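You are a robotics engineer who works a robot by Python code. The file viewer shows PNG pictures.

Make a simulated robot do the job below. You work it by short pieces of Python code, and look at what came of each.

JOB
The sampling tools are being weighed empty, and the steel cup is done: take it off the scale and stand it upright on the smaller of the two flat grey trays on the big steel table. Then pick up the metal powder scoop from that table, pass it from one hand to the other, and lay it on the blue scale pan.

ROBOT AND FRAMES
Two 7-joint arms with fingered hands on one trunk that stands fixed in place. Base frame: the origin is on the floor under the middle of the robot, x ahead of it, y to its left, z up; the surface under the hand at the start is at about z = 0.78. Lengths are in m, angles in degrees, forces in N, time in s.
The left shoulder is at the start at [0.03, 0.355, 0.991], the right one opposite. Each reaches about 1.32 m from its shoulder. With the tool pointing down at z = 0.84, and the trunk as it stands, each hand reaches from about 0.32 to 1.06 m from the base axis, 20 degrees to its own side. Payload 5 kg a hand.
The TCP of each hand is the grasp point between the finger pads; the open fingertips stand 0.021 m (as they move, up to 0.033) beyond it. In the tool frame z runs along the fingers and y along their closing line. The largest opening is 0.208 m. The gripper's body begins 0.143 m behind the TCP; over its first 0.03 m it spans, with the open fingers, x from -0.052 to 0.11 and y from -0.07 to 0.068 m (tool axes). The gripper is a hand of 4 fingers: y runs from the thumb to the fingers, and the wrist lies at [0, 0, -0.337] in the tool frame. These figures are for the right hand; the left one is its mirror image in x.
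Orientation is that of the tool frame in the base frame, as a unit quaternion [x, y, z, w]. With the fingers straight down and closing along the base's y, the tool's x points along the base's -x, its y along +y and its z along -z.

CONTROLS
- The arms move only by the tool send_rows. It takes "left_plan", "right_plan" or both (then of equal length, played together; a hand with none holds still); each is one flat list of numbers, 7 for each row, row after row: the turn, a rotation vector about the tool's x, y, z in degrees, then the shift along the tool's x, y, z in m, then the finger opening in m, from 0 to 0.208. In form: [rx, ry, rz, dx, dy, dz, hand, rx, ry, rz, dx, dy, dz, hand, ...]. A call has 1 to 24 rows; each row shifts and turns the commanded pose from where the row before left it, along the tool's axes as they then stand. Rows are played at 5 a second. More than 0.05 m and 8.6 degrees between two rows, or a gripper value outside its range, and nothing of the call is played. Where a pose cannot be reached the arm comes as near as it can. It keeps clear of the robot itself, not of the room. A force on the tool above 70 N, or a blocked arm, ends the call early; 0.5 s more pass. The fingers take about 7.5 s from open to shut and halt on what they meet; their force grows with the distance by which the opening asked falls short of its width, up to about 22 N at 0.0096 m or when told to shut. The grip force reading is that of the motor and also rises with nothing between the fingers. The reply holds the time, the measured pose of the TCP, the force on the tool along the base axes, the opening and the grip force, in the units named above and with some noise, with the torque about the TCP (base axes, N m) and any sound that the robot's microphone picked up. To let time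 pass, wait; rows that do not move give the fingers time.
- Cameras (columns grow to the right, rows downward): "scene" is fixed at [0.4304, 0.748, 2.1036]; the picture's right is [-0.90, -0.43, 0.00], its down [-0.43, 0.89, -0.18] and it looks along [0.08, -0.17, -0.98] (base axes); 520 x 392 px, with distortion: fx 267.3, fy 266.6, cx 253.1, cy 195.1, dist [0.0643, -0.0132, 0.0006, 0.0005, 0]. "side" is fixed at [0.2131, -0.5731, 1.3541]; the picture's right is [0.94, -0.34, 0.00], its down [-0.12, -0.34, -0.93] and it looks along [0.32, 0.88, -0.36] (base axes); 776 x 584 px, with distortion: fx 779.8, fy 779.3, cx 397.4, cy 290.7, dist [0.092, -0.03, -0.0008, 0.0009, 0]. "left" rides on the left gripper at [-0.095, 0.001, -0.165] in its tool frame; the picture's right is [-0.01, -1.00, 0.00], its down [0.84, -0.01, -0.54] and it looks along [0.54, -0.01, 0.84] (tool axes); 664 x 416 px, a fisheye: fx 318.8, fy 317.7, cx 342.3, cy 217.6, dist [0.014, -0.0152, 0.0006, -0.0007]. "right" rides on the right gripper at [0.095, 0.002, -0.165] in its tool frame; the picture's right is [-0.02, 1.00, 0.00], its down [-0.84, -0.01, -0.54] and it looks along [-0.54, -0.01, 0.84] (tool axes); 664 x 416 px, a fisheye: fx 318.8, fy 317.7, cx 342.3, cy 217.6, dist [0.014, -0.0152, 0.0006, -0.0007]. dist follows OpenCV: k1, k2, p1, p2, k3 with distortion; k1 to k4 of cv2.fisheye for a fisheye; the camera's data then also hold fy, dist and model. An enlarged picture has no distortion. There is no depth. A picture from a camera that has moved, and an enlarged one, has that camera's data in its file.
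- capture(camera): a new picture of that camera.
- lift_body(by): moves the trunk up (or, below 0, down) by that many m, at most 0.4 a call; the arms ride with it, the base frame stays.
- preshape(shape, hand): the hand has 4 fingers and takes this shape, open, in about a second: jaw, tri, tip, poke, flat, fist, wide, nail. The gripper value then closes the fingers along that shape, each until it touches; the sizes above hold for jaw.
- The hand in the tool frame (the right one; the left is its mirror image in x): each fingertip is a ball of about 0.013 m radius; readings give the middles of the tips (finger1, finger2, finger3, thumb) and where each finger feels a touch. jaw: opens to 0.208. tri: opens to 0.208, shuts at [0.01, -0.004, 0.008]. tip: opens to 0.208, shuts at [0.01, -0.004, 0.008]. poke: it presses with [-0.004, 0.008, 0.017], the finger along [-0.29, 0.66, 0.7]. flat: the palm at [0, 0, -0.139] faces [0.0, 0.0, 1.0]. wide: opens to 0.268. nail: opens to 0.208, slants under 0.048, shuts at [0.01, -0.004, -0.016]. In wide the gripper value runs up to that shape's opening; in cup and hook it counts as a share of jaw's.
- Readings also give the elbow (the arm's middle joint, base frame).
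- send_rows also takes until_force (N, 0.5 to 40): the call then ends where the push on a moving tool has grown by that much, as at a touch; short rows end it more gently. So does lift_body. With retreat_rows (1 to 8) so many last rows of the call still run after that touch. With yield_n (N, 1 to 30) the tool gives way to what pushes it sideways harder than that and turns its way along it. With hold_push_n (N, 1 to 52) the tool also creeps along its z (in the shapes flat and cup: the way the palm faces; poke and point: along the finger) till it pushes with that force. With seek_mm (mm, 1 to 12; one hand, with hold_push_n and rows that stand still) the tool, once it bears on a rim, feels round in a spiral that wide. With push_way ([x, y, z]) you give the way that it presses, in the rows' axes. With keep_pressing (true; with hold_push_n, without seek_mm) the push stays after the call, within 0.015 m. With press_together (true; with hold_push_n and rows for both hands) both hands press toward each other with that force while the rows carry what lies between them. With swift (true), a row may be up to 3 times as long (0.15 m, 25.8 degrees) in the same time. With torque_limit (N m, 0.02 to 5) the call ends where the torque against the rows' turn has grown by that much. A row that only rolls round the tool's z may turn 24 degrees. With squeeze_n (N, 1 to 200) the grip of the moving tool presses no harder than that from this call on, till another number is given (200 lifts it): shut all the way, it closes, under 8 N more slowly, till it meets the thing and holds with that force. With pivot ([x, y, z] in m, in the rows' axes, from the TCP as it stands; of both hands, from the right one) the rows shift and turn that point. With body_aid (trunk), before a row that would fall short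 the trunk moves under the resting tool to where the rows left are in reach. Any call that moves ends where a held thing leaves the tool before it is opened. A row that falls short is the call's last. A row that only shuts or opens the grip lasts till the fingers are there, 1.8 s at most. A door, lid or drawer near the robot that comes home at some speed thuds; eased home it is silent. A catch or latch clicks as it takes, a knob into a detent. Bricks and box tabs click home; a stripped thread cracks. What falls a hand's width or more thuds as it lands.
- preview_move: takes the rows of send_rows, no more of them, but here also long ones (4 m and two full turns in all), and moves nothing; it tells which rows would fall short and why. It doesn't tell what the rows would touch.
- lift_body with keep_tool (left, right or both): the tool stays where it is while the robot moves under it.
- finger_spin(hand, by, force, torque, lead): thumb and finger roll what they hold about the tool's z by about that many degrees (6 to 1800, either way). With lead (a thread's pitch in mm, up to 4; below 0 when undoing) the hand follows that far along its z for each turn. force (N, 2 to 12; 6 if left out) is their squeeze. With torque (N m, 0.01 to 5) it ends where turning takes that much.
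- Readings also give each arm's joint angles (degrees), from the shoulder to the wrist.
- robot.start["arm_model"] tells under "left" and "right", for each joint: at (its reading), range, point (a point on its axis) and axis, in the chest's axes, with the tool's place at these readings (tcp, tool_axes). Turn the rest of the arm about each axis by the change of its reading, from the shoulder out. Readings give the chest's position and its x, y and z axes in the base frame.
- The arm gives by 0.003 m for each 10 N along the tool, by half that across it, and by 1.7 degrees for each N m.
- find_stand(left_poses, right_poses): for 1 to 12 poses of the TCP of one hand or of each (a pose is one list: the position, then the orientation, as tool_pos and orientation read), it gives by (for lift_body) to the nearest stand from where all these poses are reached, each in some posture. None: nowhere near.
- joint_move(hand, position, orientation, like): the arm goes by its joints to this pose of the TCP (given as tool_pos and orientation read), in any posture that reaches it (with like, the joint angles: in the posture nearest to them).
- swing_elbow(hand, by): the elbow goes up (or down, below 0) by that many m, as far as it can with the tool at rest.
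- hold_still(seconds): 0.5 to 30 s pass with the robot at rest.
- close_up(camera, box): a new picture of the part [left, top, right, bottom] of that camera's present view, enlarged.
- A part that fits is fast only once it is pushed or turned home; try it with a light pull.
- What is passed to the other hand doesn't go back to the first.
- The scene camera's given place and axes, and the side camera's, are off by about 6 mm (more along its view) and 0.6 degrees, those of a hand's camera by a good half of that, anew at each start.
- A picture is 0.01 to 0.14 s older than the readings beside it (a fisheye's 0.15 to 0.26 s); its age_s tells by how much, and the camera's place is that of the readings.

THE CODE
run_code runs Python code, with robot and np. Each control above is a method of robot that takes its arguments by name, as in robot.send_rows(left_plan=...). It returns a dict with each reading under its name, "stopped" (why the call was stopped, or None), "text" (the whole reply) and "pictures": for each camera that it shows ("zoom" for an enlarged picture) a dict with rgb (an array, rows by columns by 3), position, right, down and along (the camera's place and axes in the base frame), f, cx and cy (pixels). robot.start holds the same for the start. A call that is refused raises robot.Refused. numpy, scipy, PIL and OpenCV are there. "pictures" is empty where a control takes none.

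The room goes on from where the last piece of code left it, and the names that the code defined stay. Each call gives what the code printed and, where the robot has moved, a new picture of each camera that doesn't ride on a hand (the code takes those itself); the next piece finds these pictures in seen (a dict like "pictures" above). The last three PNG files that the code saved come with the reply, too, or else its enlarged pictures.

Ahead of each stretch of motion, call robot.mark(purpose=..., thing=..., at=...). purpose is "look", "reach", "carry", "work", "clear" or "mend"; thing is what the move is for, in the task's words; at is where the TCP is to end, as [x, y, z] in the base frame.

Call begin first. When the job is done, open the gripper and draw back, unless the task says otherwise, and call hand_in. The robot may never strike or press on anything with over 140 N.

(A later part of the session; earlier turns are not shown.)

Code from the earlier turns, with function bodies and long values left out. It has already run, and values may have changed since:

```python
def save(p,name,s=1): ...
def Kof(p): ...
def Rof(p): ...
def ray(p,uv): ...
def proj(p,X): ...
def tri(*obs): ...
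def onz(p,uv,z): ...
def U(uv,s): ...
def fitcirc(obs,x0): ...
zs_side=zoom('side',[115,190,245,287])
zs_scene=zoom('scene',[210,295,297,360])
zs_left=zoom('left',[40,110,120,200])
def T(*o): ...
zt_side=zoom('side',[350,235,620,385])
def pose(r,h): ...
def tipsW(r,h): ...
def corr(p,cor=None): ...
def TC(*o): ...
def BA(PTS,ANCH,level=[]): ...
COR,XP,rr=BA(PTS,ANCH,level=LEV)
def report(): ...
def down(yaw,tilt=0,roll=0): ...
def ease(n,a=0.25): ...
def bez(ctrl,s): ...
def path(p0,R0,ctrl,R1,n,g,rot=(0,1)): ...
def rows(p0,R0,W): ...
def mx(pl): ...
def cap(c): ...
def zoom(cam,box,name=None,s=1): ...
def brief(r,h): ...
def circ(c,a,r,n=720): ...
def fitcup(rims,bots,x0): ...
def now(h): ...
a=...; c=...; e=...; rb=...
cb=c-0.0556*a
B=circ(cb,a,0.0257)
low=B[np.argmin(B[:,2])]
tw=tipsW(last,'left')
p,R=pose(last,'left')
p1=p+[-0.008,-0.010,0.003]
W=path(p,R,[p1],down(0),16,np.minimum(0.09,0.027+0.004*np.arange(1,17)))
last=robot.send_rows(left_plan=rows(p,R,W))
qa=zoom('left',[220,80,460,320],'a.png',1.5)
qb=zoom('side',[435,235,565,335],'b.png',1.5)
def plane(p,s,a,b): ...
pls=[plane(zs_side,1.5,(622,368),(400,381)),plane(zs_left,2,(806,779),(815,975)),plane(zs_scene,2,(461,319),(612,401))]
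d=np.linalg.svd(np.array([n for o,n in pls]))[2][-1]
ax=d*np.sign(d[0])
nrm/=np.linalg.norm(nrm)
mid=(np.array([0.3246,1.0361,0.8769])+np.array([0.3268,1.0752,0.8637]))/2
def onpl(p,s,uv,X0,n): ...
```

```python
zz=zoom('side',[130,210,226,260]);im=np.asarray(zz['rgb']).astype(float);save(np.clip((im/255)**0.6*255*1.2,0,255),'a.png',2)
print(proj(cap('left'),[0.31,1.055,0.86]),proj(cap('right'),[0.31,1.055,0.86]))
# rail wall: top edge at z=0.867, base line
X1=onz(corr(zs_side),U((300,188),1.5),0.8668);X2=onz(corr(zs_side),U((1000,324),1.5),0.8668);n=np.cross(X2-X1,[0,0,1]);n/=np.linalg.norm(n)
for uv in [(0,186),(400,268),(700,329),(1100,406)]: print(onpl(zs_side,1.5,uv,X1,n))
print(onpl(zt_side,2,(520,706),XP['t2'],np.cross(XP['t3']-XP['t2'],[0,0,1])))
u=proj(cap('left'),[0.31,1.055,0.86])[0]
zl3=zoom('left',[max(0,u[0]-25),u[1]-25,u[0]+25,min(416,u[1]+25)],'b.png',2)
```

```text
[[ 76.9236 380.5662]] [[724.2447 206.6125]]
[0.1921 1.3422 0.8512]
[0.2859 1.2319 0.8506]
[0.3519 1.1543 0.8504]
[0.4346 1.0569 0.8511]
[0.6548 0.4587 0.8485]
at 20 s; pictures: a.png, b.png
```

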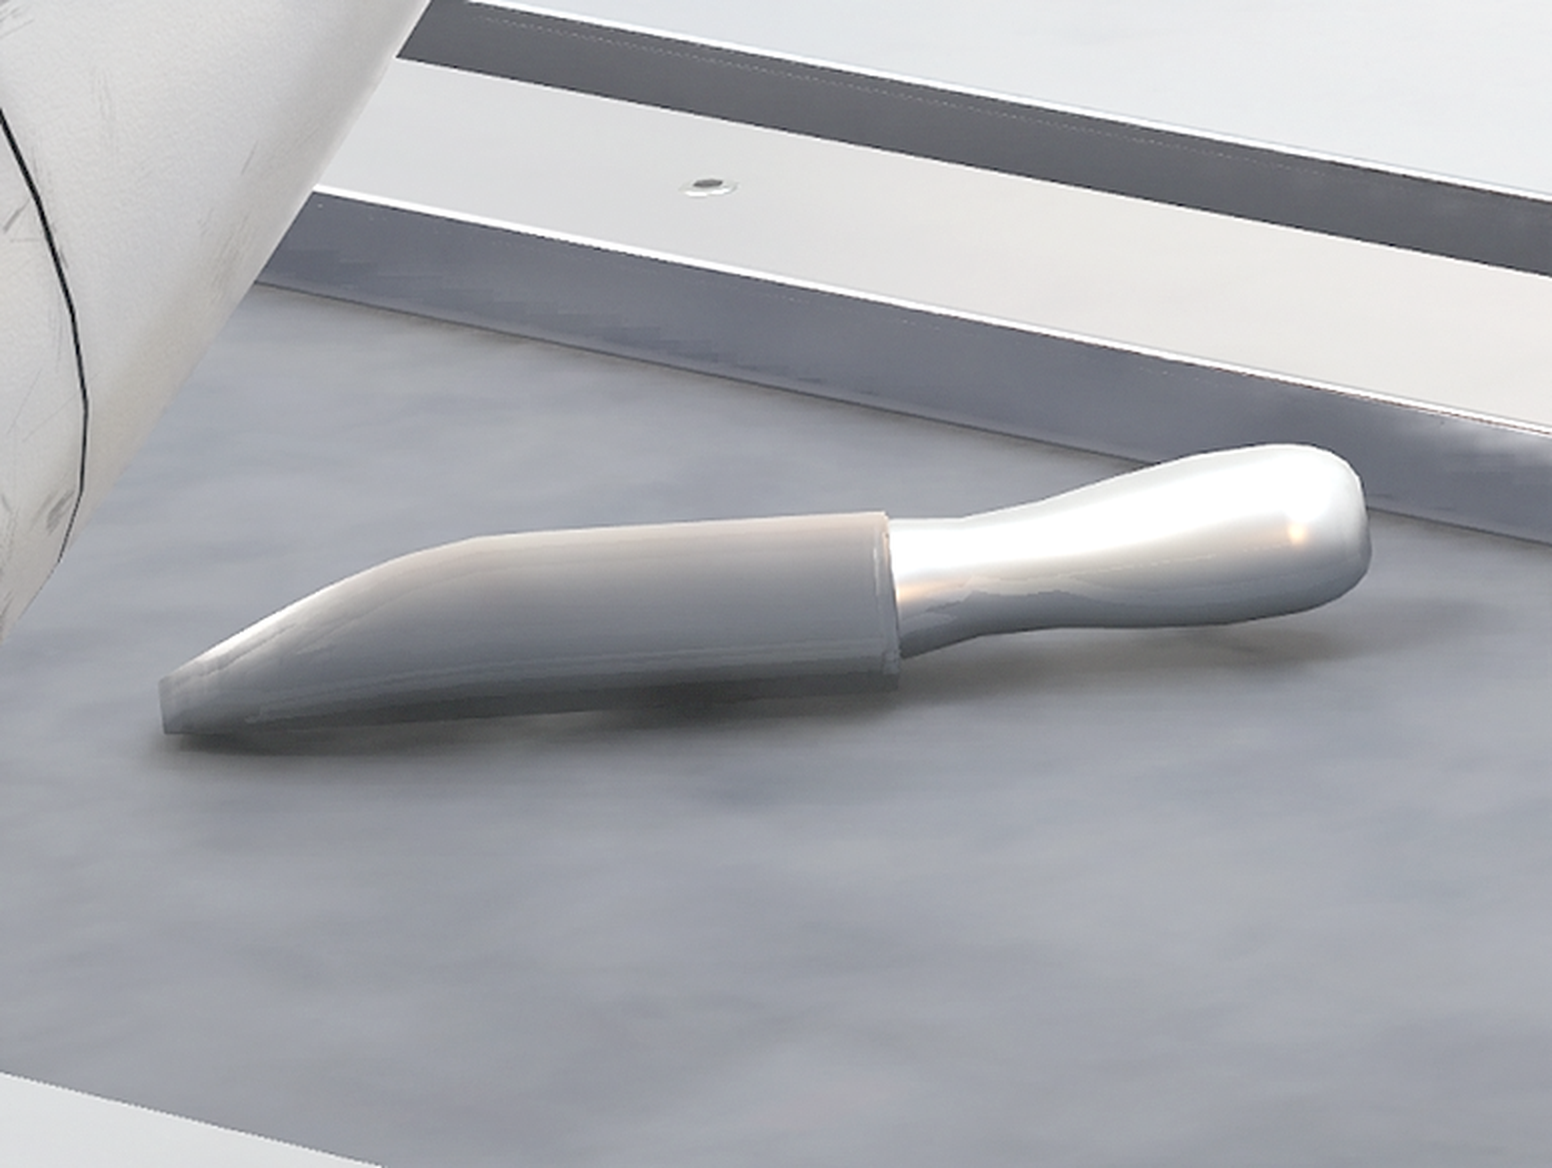

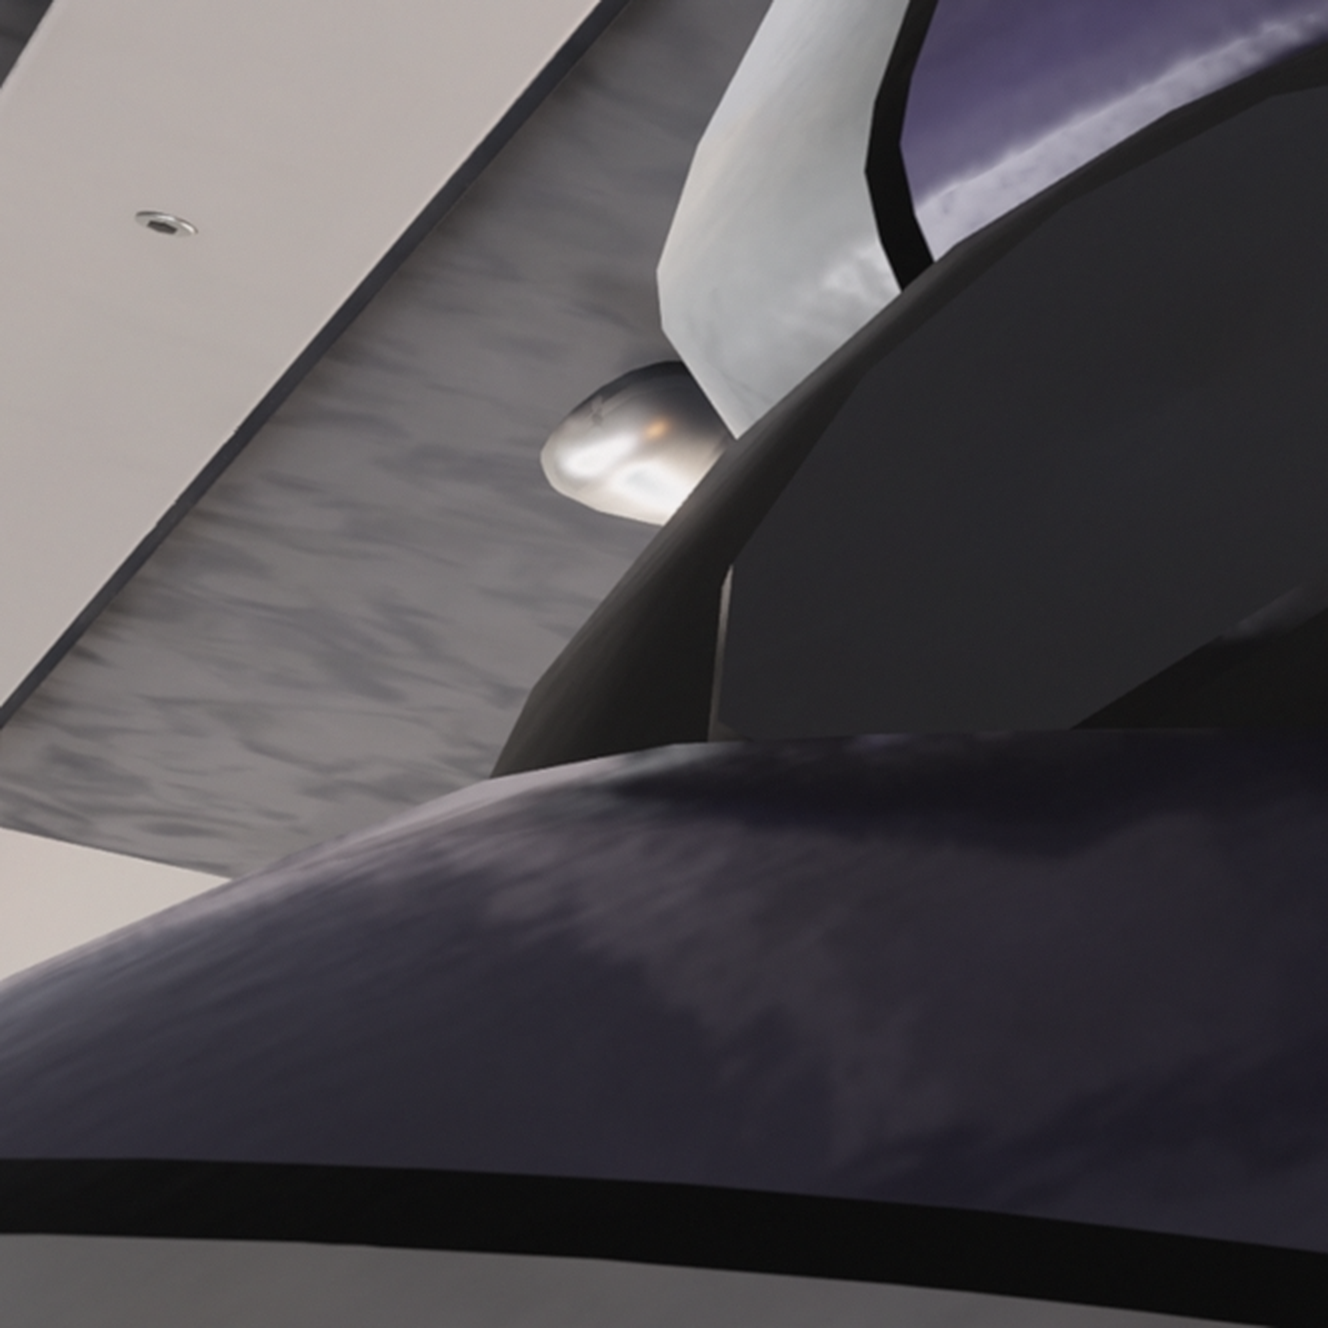

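```python
p,R=pose(last,'left')
G0=np.array([0.344,1.053,0.925])
W=path(p,R,[[0.781,0.473,1.03],[0.781,0.473,1.06],[0.62,0.70,1.04],[G0[0],G0[1],1.03],[G0[0],G0[1],1.0],G0],down(-4),24,[0.09]*10+[0.075]*14,rot=(0.15,0.9))
pl=rows(p,R,W);print(mx(pl));print(np.array([w[0] for w in W])[:7])
pv=robot.preview_move(left_plan=pl)['text'];print(pv)
assert pv.startswith('every row') and mx(pl)[2]<0.05
robot.mark(purpose='reach',thing='metal powder scoop',at=[0.344,1.053,0.874])
last=robot.send_rows(left_plan=pl);brief(last,'left')
qa=zoom('left',[240,60,450,270],'a.png',2)
qb=zoom('side',[115,180,245,277],'b.png',1.5)
qc=cap('left');save(qc,'c.png',2)
```

```text
(24, np.float64(0.27), np.float64(0.0438))
[[0.7767 0.4728 0.8991]
 [0.7772 0.4729 0.9158]
 [0.7771 0.4742 0.9424]
 [0.7728 0.4816 0.9758]
 [0.7572 0.5043 1.0045]
 [0.7337 0.5369 1.0202]
 [0.7082 0.5717 1.0281]]
every row is in reach
left fingertips at the last pose, as now bent (base frame): [[0.375, 1.107, 0.913], [0.317, 1.111, 0.914], [0.309, 0.997, 0.914], [0.368, 0.993, 0.914]]
stopped: None
time_s: 25.6
left_tool_pos: [0.3422, 1.0528, 0.9224]
left_orientation: [0.034, 0.999, -0.004, -0.001]
left_force: [-0.4, 0.3, -0.2]
left_moment: [-0.02, 0.0, -0.01]
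left_grip_width: 0.0743
left_finger_force: 0.1
left_shape: jaw
left_fingertips: [[-0.029, 0.0508, 0.0088], [0.0282, 0.0504, 0.0086], [0.0288, -0.0502, 0.0093], [-0.0297, -0.0502, 0.009]]
left_joint angles: [33.9, 117.8, -33.4, 77.4, -67.1, 96.6, -120.4]
left_elbow: [-0.0588, 0.8172, 1.1925]
left joints allow a turn about the tool's z of: [50.0, -320.0]
at 26 s; pictures: scene, side, a.png, b.png, c.png
```

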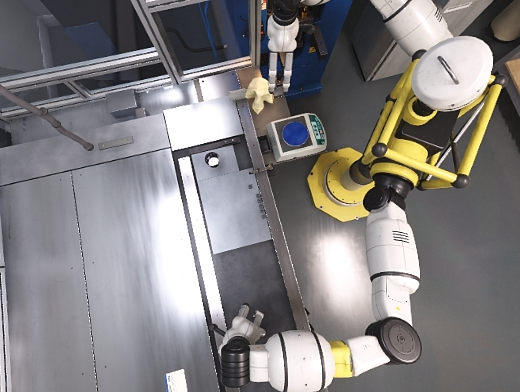

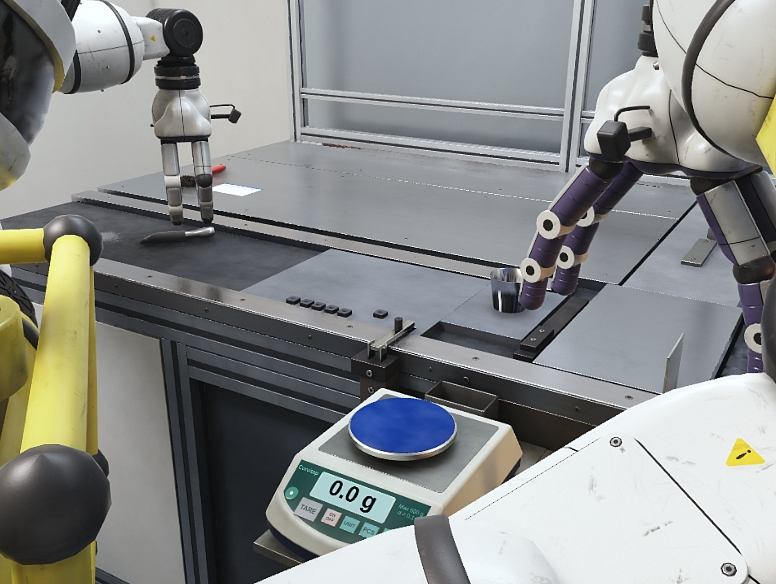

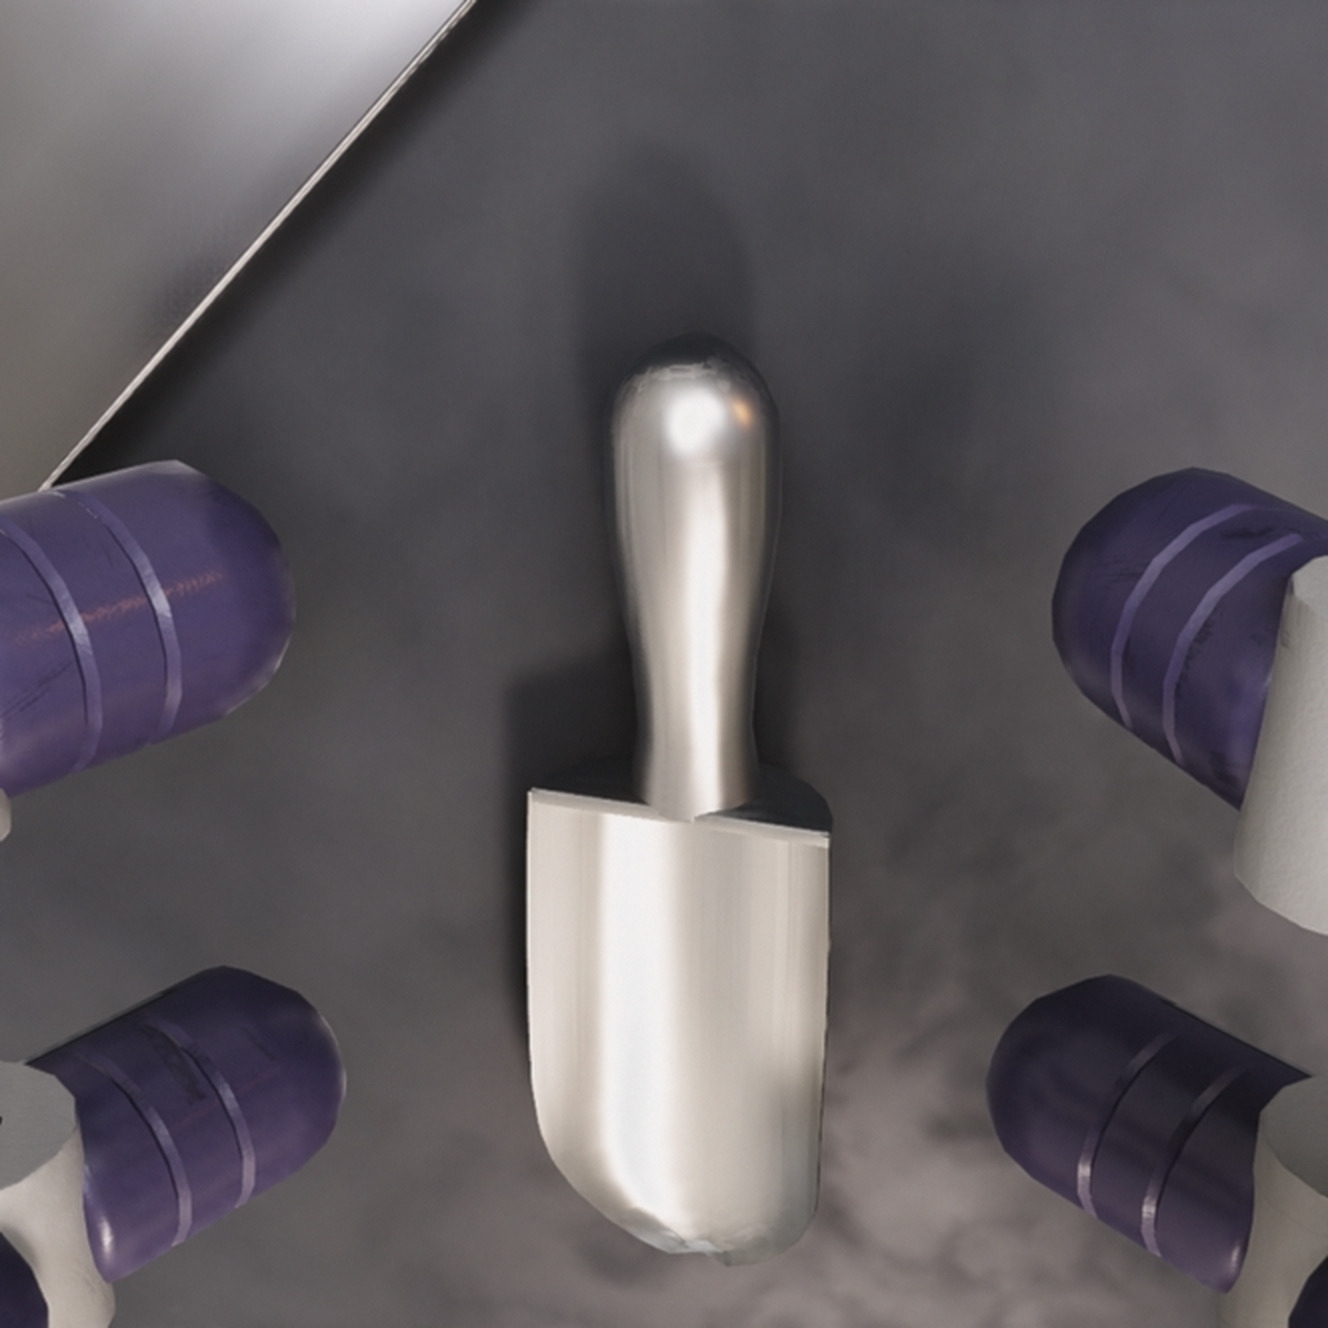

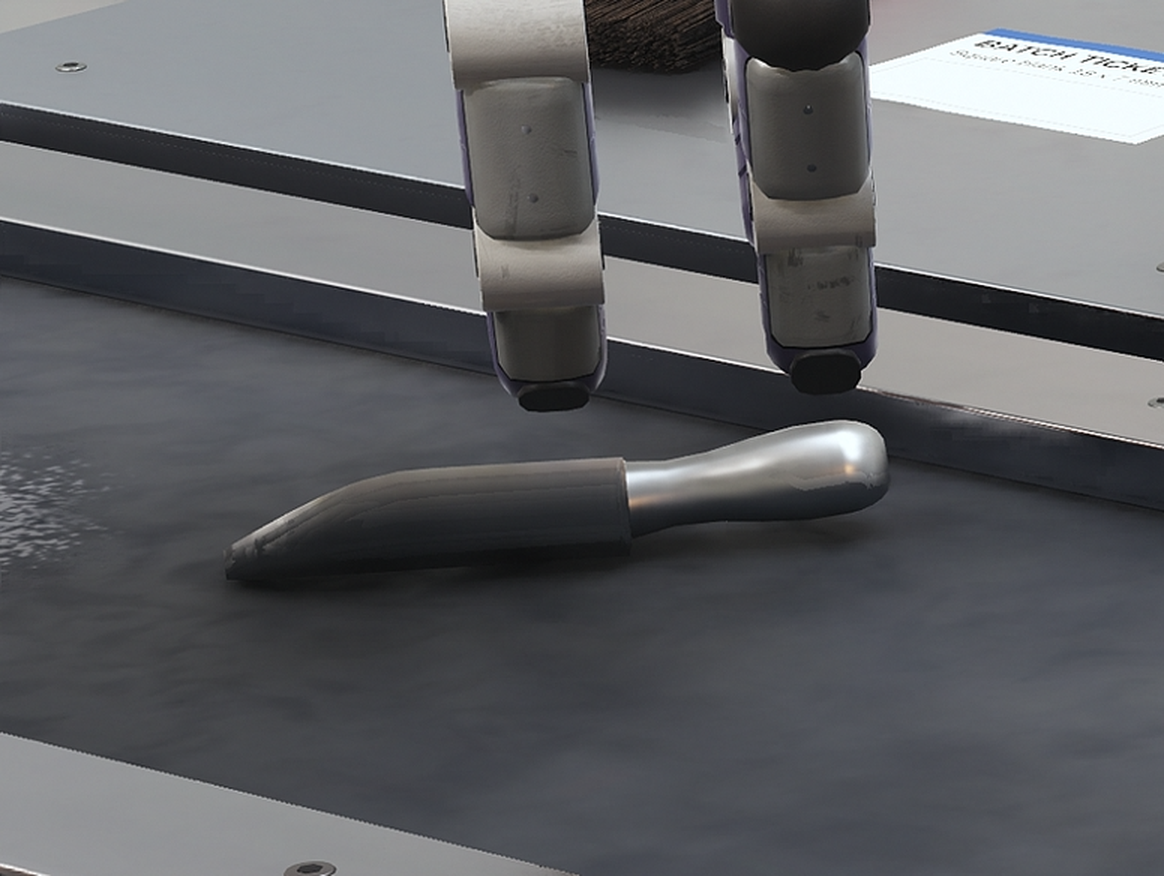

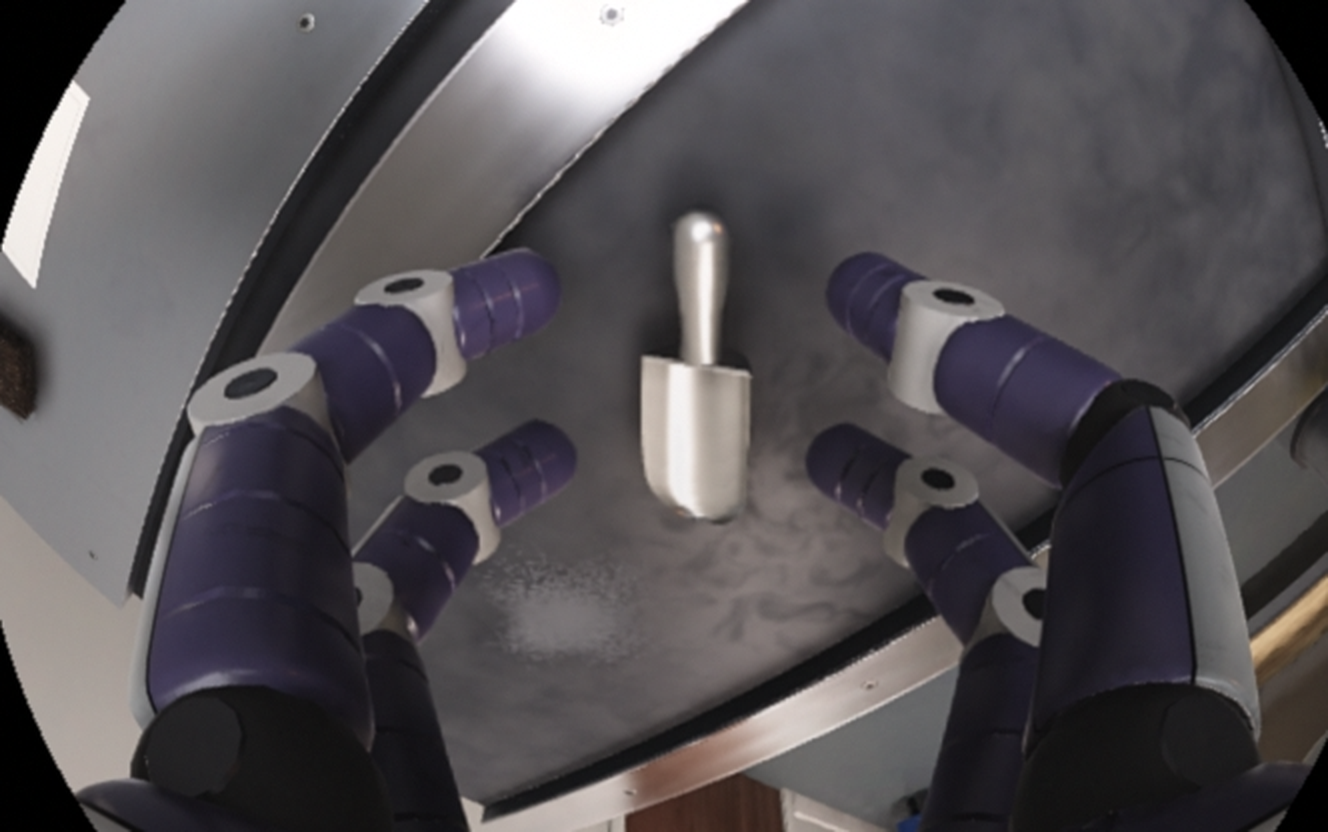

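```python
qh=qa
print(now('left')[0],pose(last,'left')[0])
print('near',TC((qh,2,(830,834)),(zs_side,1.5,(622,368))),TC((qh,2,(830,834)),(zs_left,2,(806,779))))
print('far',TC((qh,2,(530,790)),(zs_left,2,(644,668))),TC((qh,2,(530,790)),(zs_scene,2,(408,412))))
print('F2',onz(corr(qc),U((611,14),2),XP['F2'][2]),XP['F2'])
for nm,uv,z in [('kL',(610,435),.866),('kR',(782,435),.866),('end',(697,335),.866),('nL',(637,720),.863),('nR',(755,720),.863),('rail',(470,2),.867),('rail',(50,482),.867),('farT',(532,1090),.8637),('nearT',(824,1100),.877)]:
    print(nm,onz(corr(qh),U(uv,2),z))
print(tipsW(last,'left'))
print(proj(corr(qb),tipsW(last,'left'))*1.5+.25)
print(proj(corr(qh),tipsW(last,'left'))*2+.5)
for i,uv in ((2,(553,411)),(3,(826,394))): print(onpl(qb,1.5,uv,tipsW(last,'left')[i],np.array([0,1,0])))
```

```text
[0.3425 1.0542 0.9229] [0.3422 1.0528 0.9224]
near (array([0.3261, 1.0361, 0.8761]), array([1.8, 1.8])) (array([0.3271, 1.0355, 0.8773]), array([1.5, 1.5]))
far (array([0.3287, 1.0755, 0.8633]), array([1.9, 1.9])) (array([0.3262, 1.0772, 0.8545]), array([0.4, 0.4]))
F2 [0.4579 1.0762 0.8674] [0.4543 1.0754 0.8674]
kL [0.3787 1.0615 0.866 ]
kR [0.3775 1.0407 0.866 ]
end [0.3897 1.0505 0.866 ]
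nL [0.34   1.0606 0.863 ]
nR [0.3391 1.0448 0.863 ]
rail [0.4253 1.0733 0.867 ]
rail [0.3773 1.1304 0.867 ]
farT [0.2805 1.0803 0.8637]
nearT [0.2856 1.0369 0.877 ]
[[0.3746 1.1014 0.9131]
 [0.3175 1.1049 0.9134]
 [0.31   1.0046 0.9136]
 [0.3684 1.0006 0.9138]]
[[797.7994 216.5891]
 [548.6201 231.3615]
 [553.6387 345.6111]
 [822.8222 326.8371]]
[[ 211.9142  626.6741]
 [ 274.1743 1089.6703]
 [1121.419  1100.2381]
 [1211.6104  630.8393]]
[0.3085 1.0046 0.8986]
[0.3678 1.0006 0.8981]
at 26 s; pictures: none, as the robot has not moved
```

```python
p=np.array([0.3423,1.0535,0.9227]);R=now('left')[1]
G1=np.array([0.3442,1.0532,0.8745])
W=path(p,R,[G1+[0,0,0.02],G1],down(-4),11,0.054)
last=robot.send_rows(left_plan=rows(p,R,W),until_force=2.0);brief(last,'left')
qa=zoom('left',[240,90,450,300],'a.png',1.5)
qb=zoom('side',[115,180,245,277],'b.png',1.5)
print(now('left')[0])
```

```text
stopped: None
time_s: 28.2
left_tool_pos: [0.3435, 1.052, 0.8742]
left_orientation: [0.035, 0.999, 0.0, 0.002]
left_force: [-0.6, -1.0, -0.3]
left_moment: [-0.02, 0.0, 0.02]
left_grip_width: 0.0536
left_finger_force: 0.1
left_shape: jaw
left_fingertips: [[-0.0292, 0.0386, 0.0084], [0.0291, 0.0387, 0.0072], [0.0285, -0.0387, 0.0079], [-0.0295, -0.0404, 0.0076]]
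left_joint angles: [36.9, 117.2, -39.4, 80.9, -67.9, 91.8, -119.2]
left_elbow: [-0.069, 0.8185, 1.1823]
left joints allow a turn about the tool's z of: [50.0, -320.0]
[0.3437 1.0536 0.8736]
at 28 s; pictures: scene, side, a.png, b.png
```

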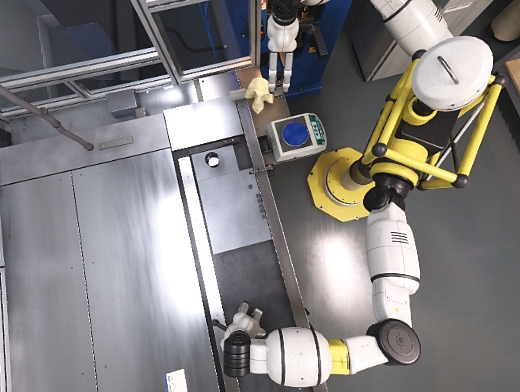

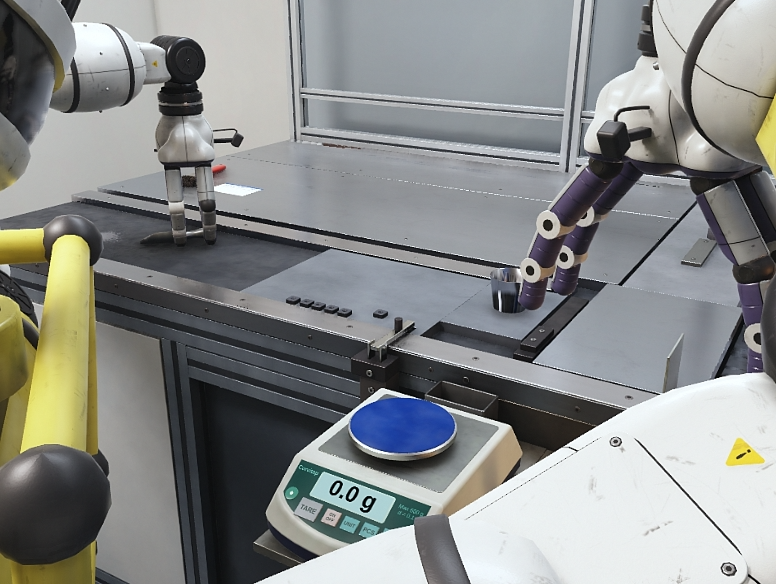

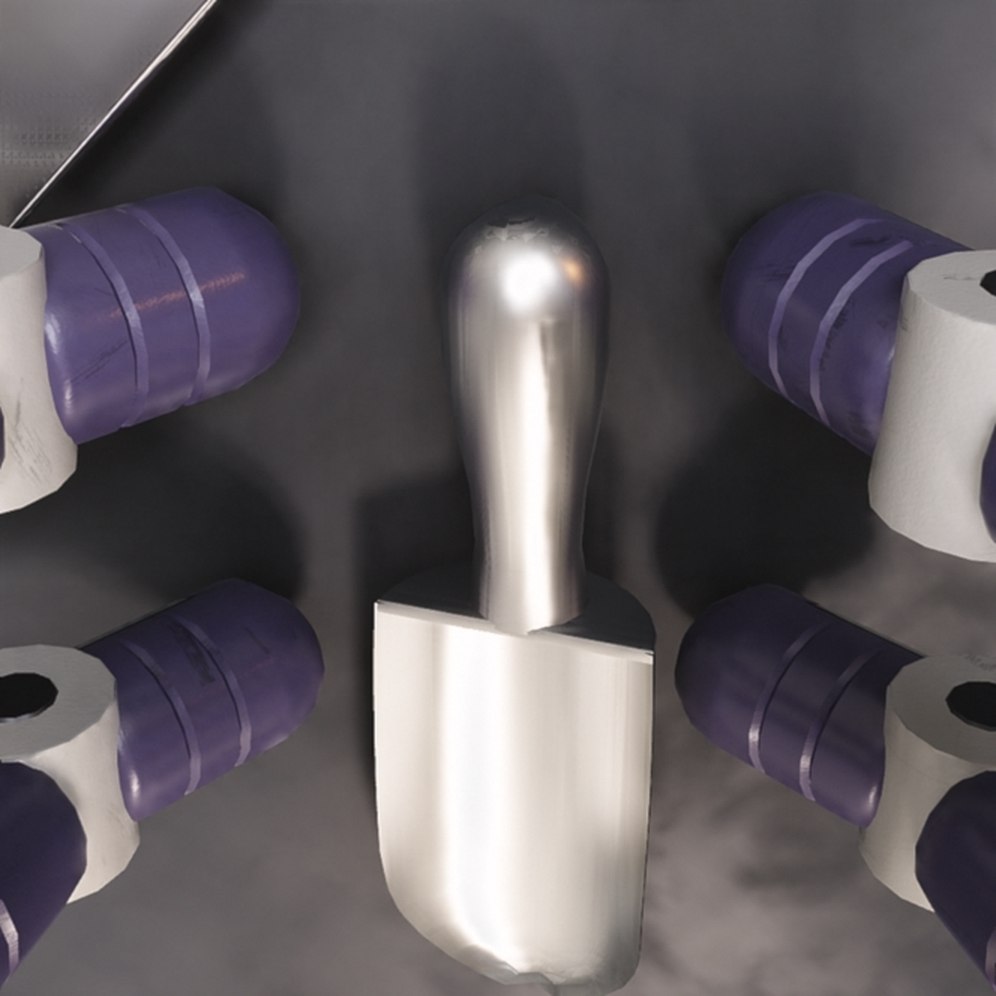

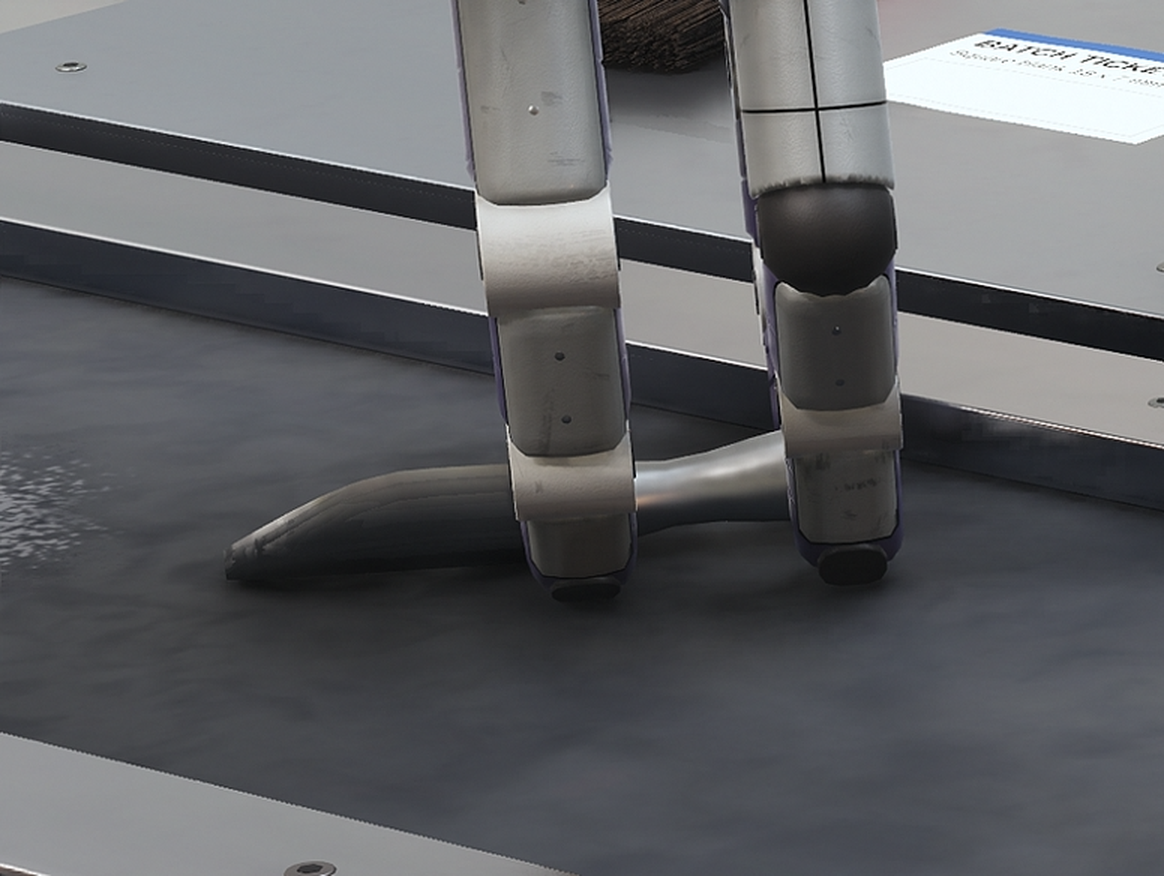

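```python
pl=[0,0,0,0,-0.0012,0.0008,0.048]+[0,0,0,0,0,0,0.0]*3
last=robot.send_rows(left_plan=pl,squeeze_n=8);brief(last,'left')
qa=zoom('left',[240,90,450,300],'a.png',1.5)
qb=zoom('side',[115,180,245,277],'b.png',1.5)
print(now('left')[0])
```

```text
stopped: None
time_s: 33.8
left_tool_pos: [0.3436, 1.0508, 0.8729]
left_orientation: [0.035, 0.999, 0.0, 0.002]
left_force: [0.7, 0.6, 2.0]
left_mean force: [0.0, 0.32, 0.76]
left_moment: [0.03, 0.01, 0.03]
left_grip_width: 0.039
left_finger_force: 7.9
left_shape: jaw
left_fingertips: [[-0.029, 0.0253, 0.0051], [0.0295, 0.0317, 0.0076], [0.0287, -0.0303, 0.0065], [-0.0295, -0.0284, 0.007]]
left_touch: [-, [0.0296, 0.0215, 0.0086], [0.0298, -0.0208, 0.0053], -]
left_joint angles: [37.0, 117.2, -39.5, 81.1, -67.8, 91.7, -119.1]
left_elbow: [-0.069, 0.8185, 1.1823]
left joints allow a turn about the tool's z of: [50.0, -320.0]
[0.3446 1.0504 0.8735]
at 36 s; pictures: scene, side, a.png, b.png
```

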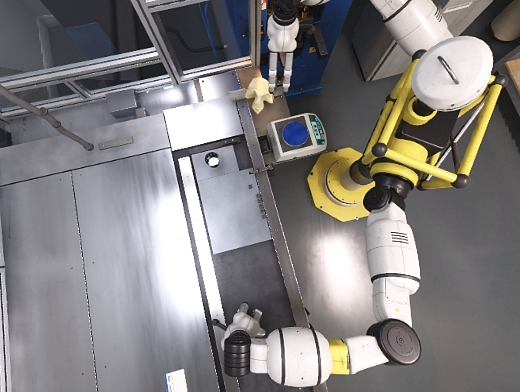

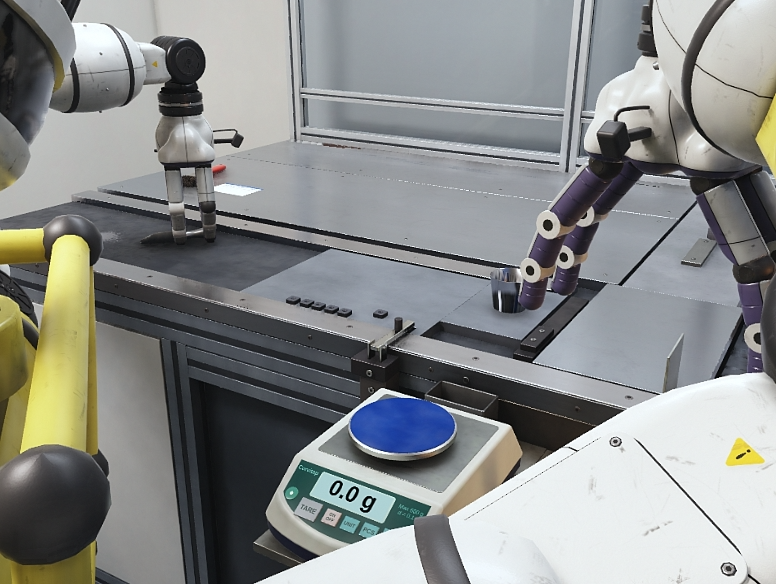

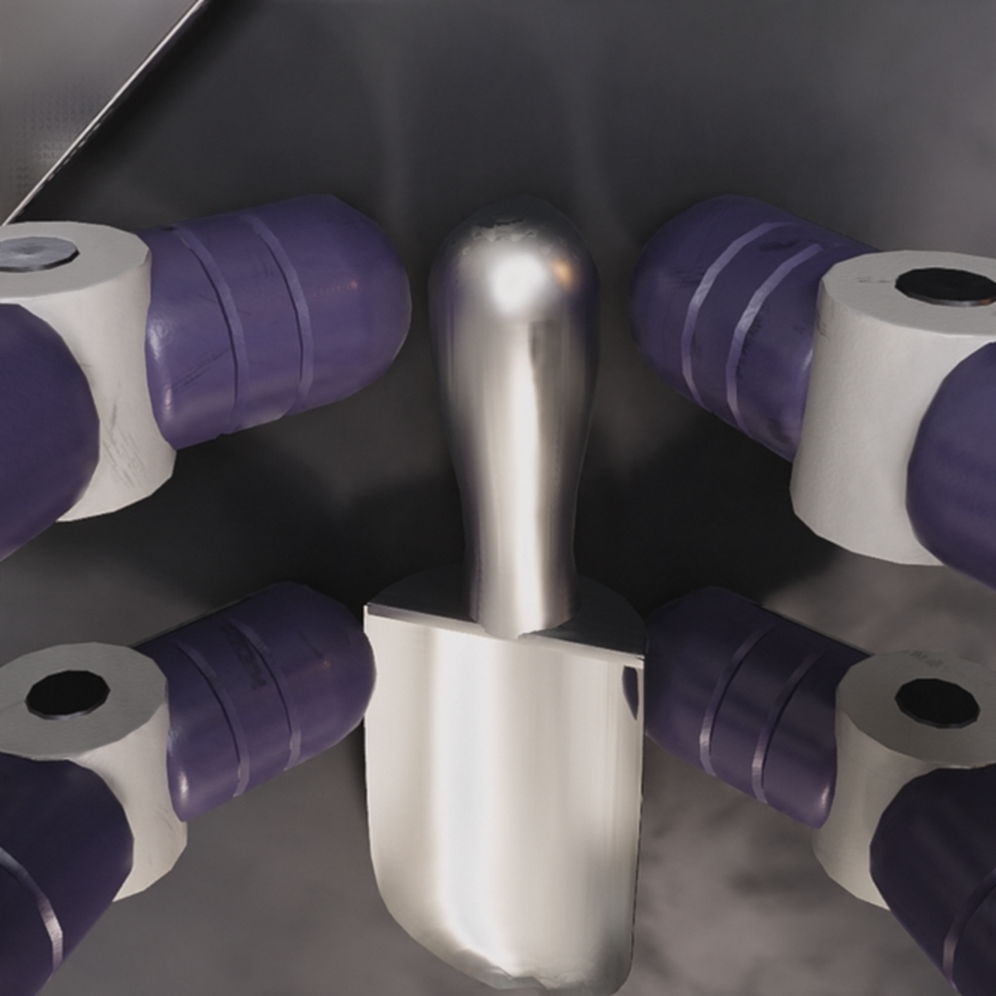

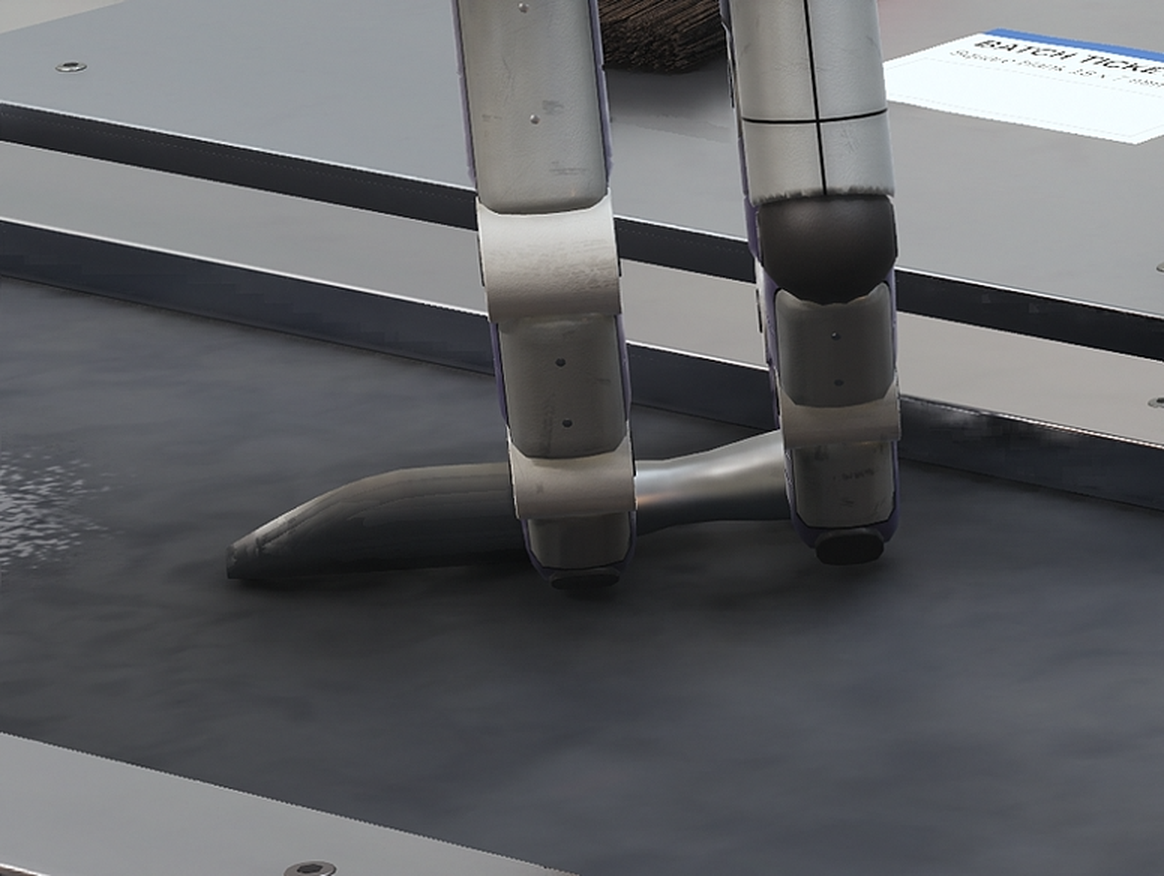

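```python
last=robot.send_rows(left_plan=[0,0,0,0,0,0,0.0],squeeze_n=17);brief(last,'left')
qa=zoom('left',[240,90,450,300],'a.png',1.5)
qb=zoom('side',[115,180,245,277],'b.png',1.5)
```

```text
stopped: None
time_s: 38.1
left_tool_pos: [0.3436, 1.0509, 0.8724]
left_orientation: [0.035, 0.999, 0.0, 0.002]
left_force: [0.0, 0.6, -0.6]
left_mean force: [0.27, 0.1, 0.7]
left_moment: [0.01, 0.0, 0.0]
left_grip_width: 0.0378
left_finger_force: 16.7
left_shape: jaw
left_fingertips: [[-0.0291, 0.0199, 0.0044], [0.0293, 0.0311, 0.0068], [0.029, -0.0296, 0.0069], [-0.0304, -0.0239, 0.0049]]
left_touch: [[-0.0299, 0.0099, 0.0074], [0.0301, 0.0209, 0.0093], [0.0299, -0.0209, 0.0055], [-0.0278, -0.0129, 0.0061]]
left_joint angles: [37.0, 117.2, -39.6, 81.1, -67.8, 91.6, -119.1]
left_elbow: [-0.0655, 0.8205, 1.1798]
left joints allow a turn about the tool's z of: [50.0, -320.0]
at 38 s; pictures: scene, side, a.png, b.png
```

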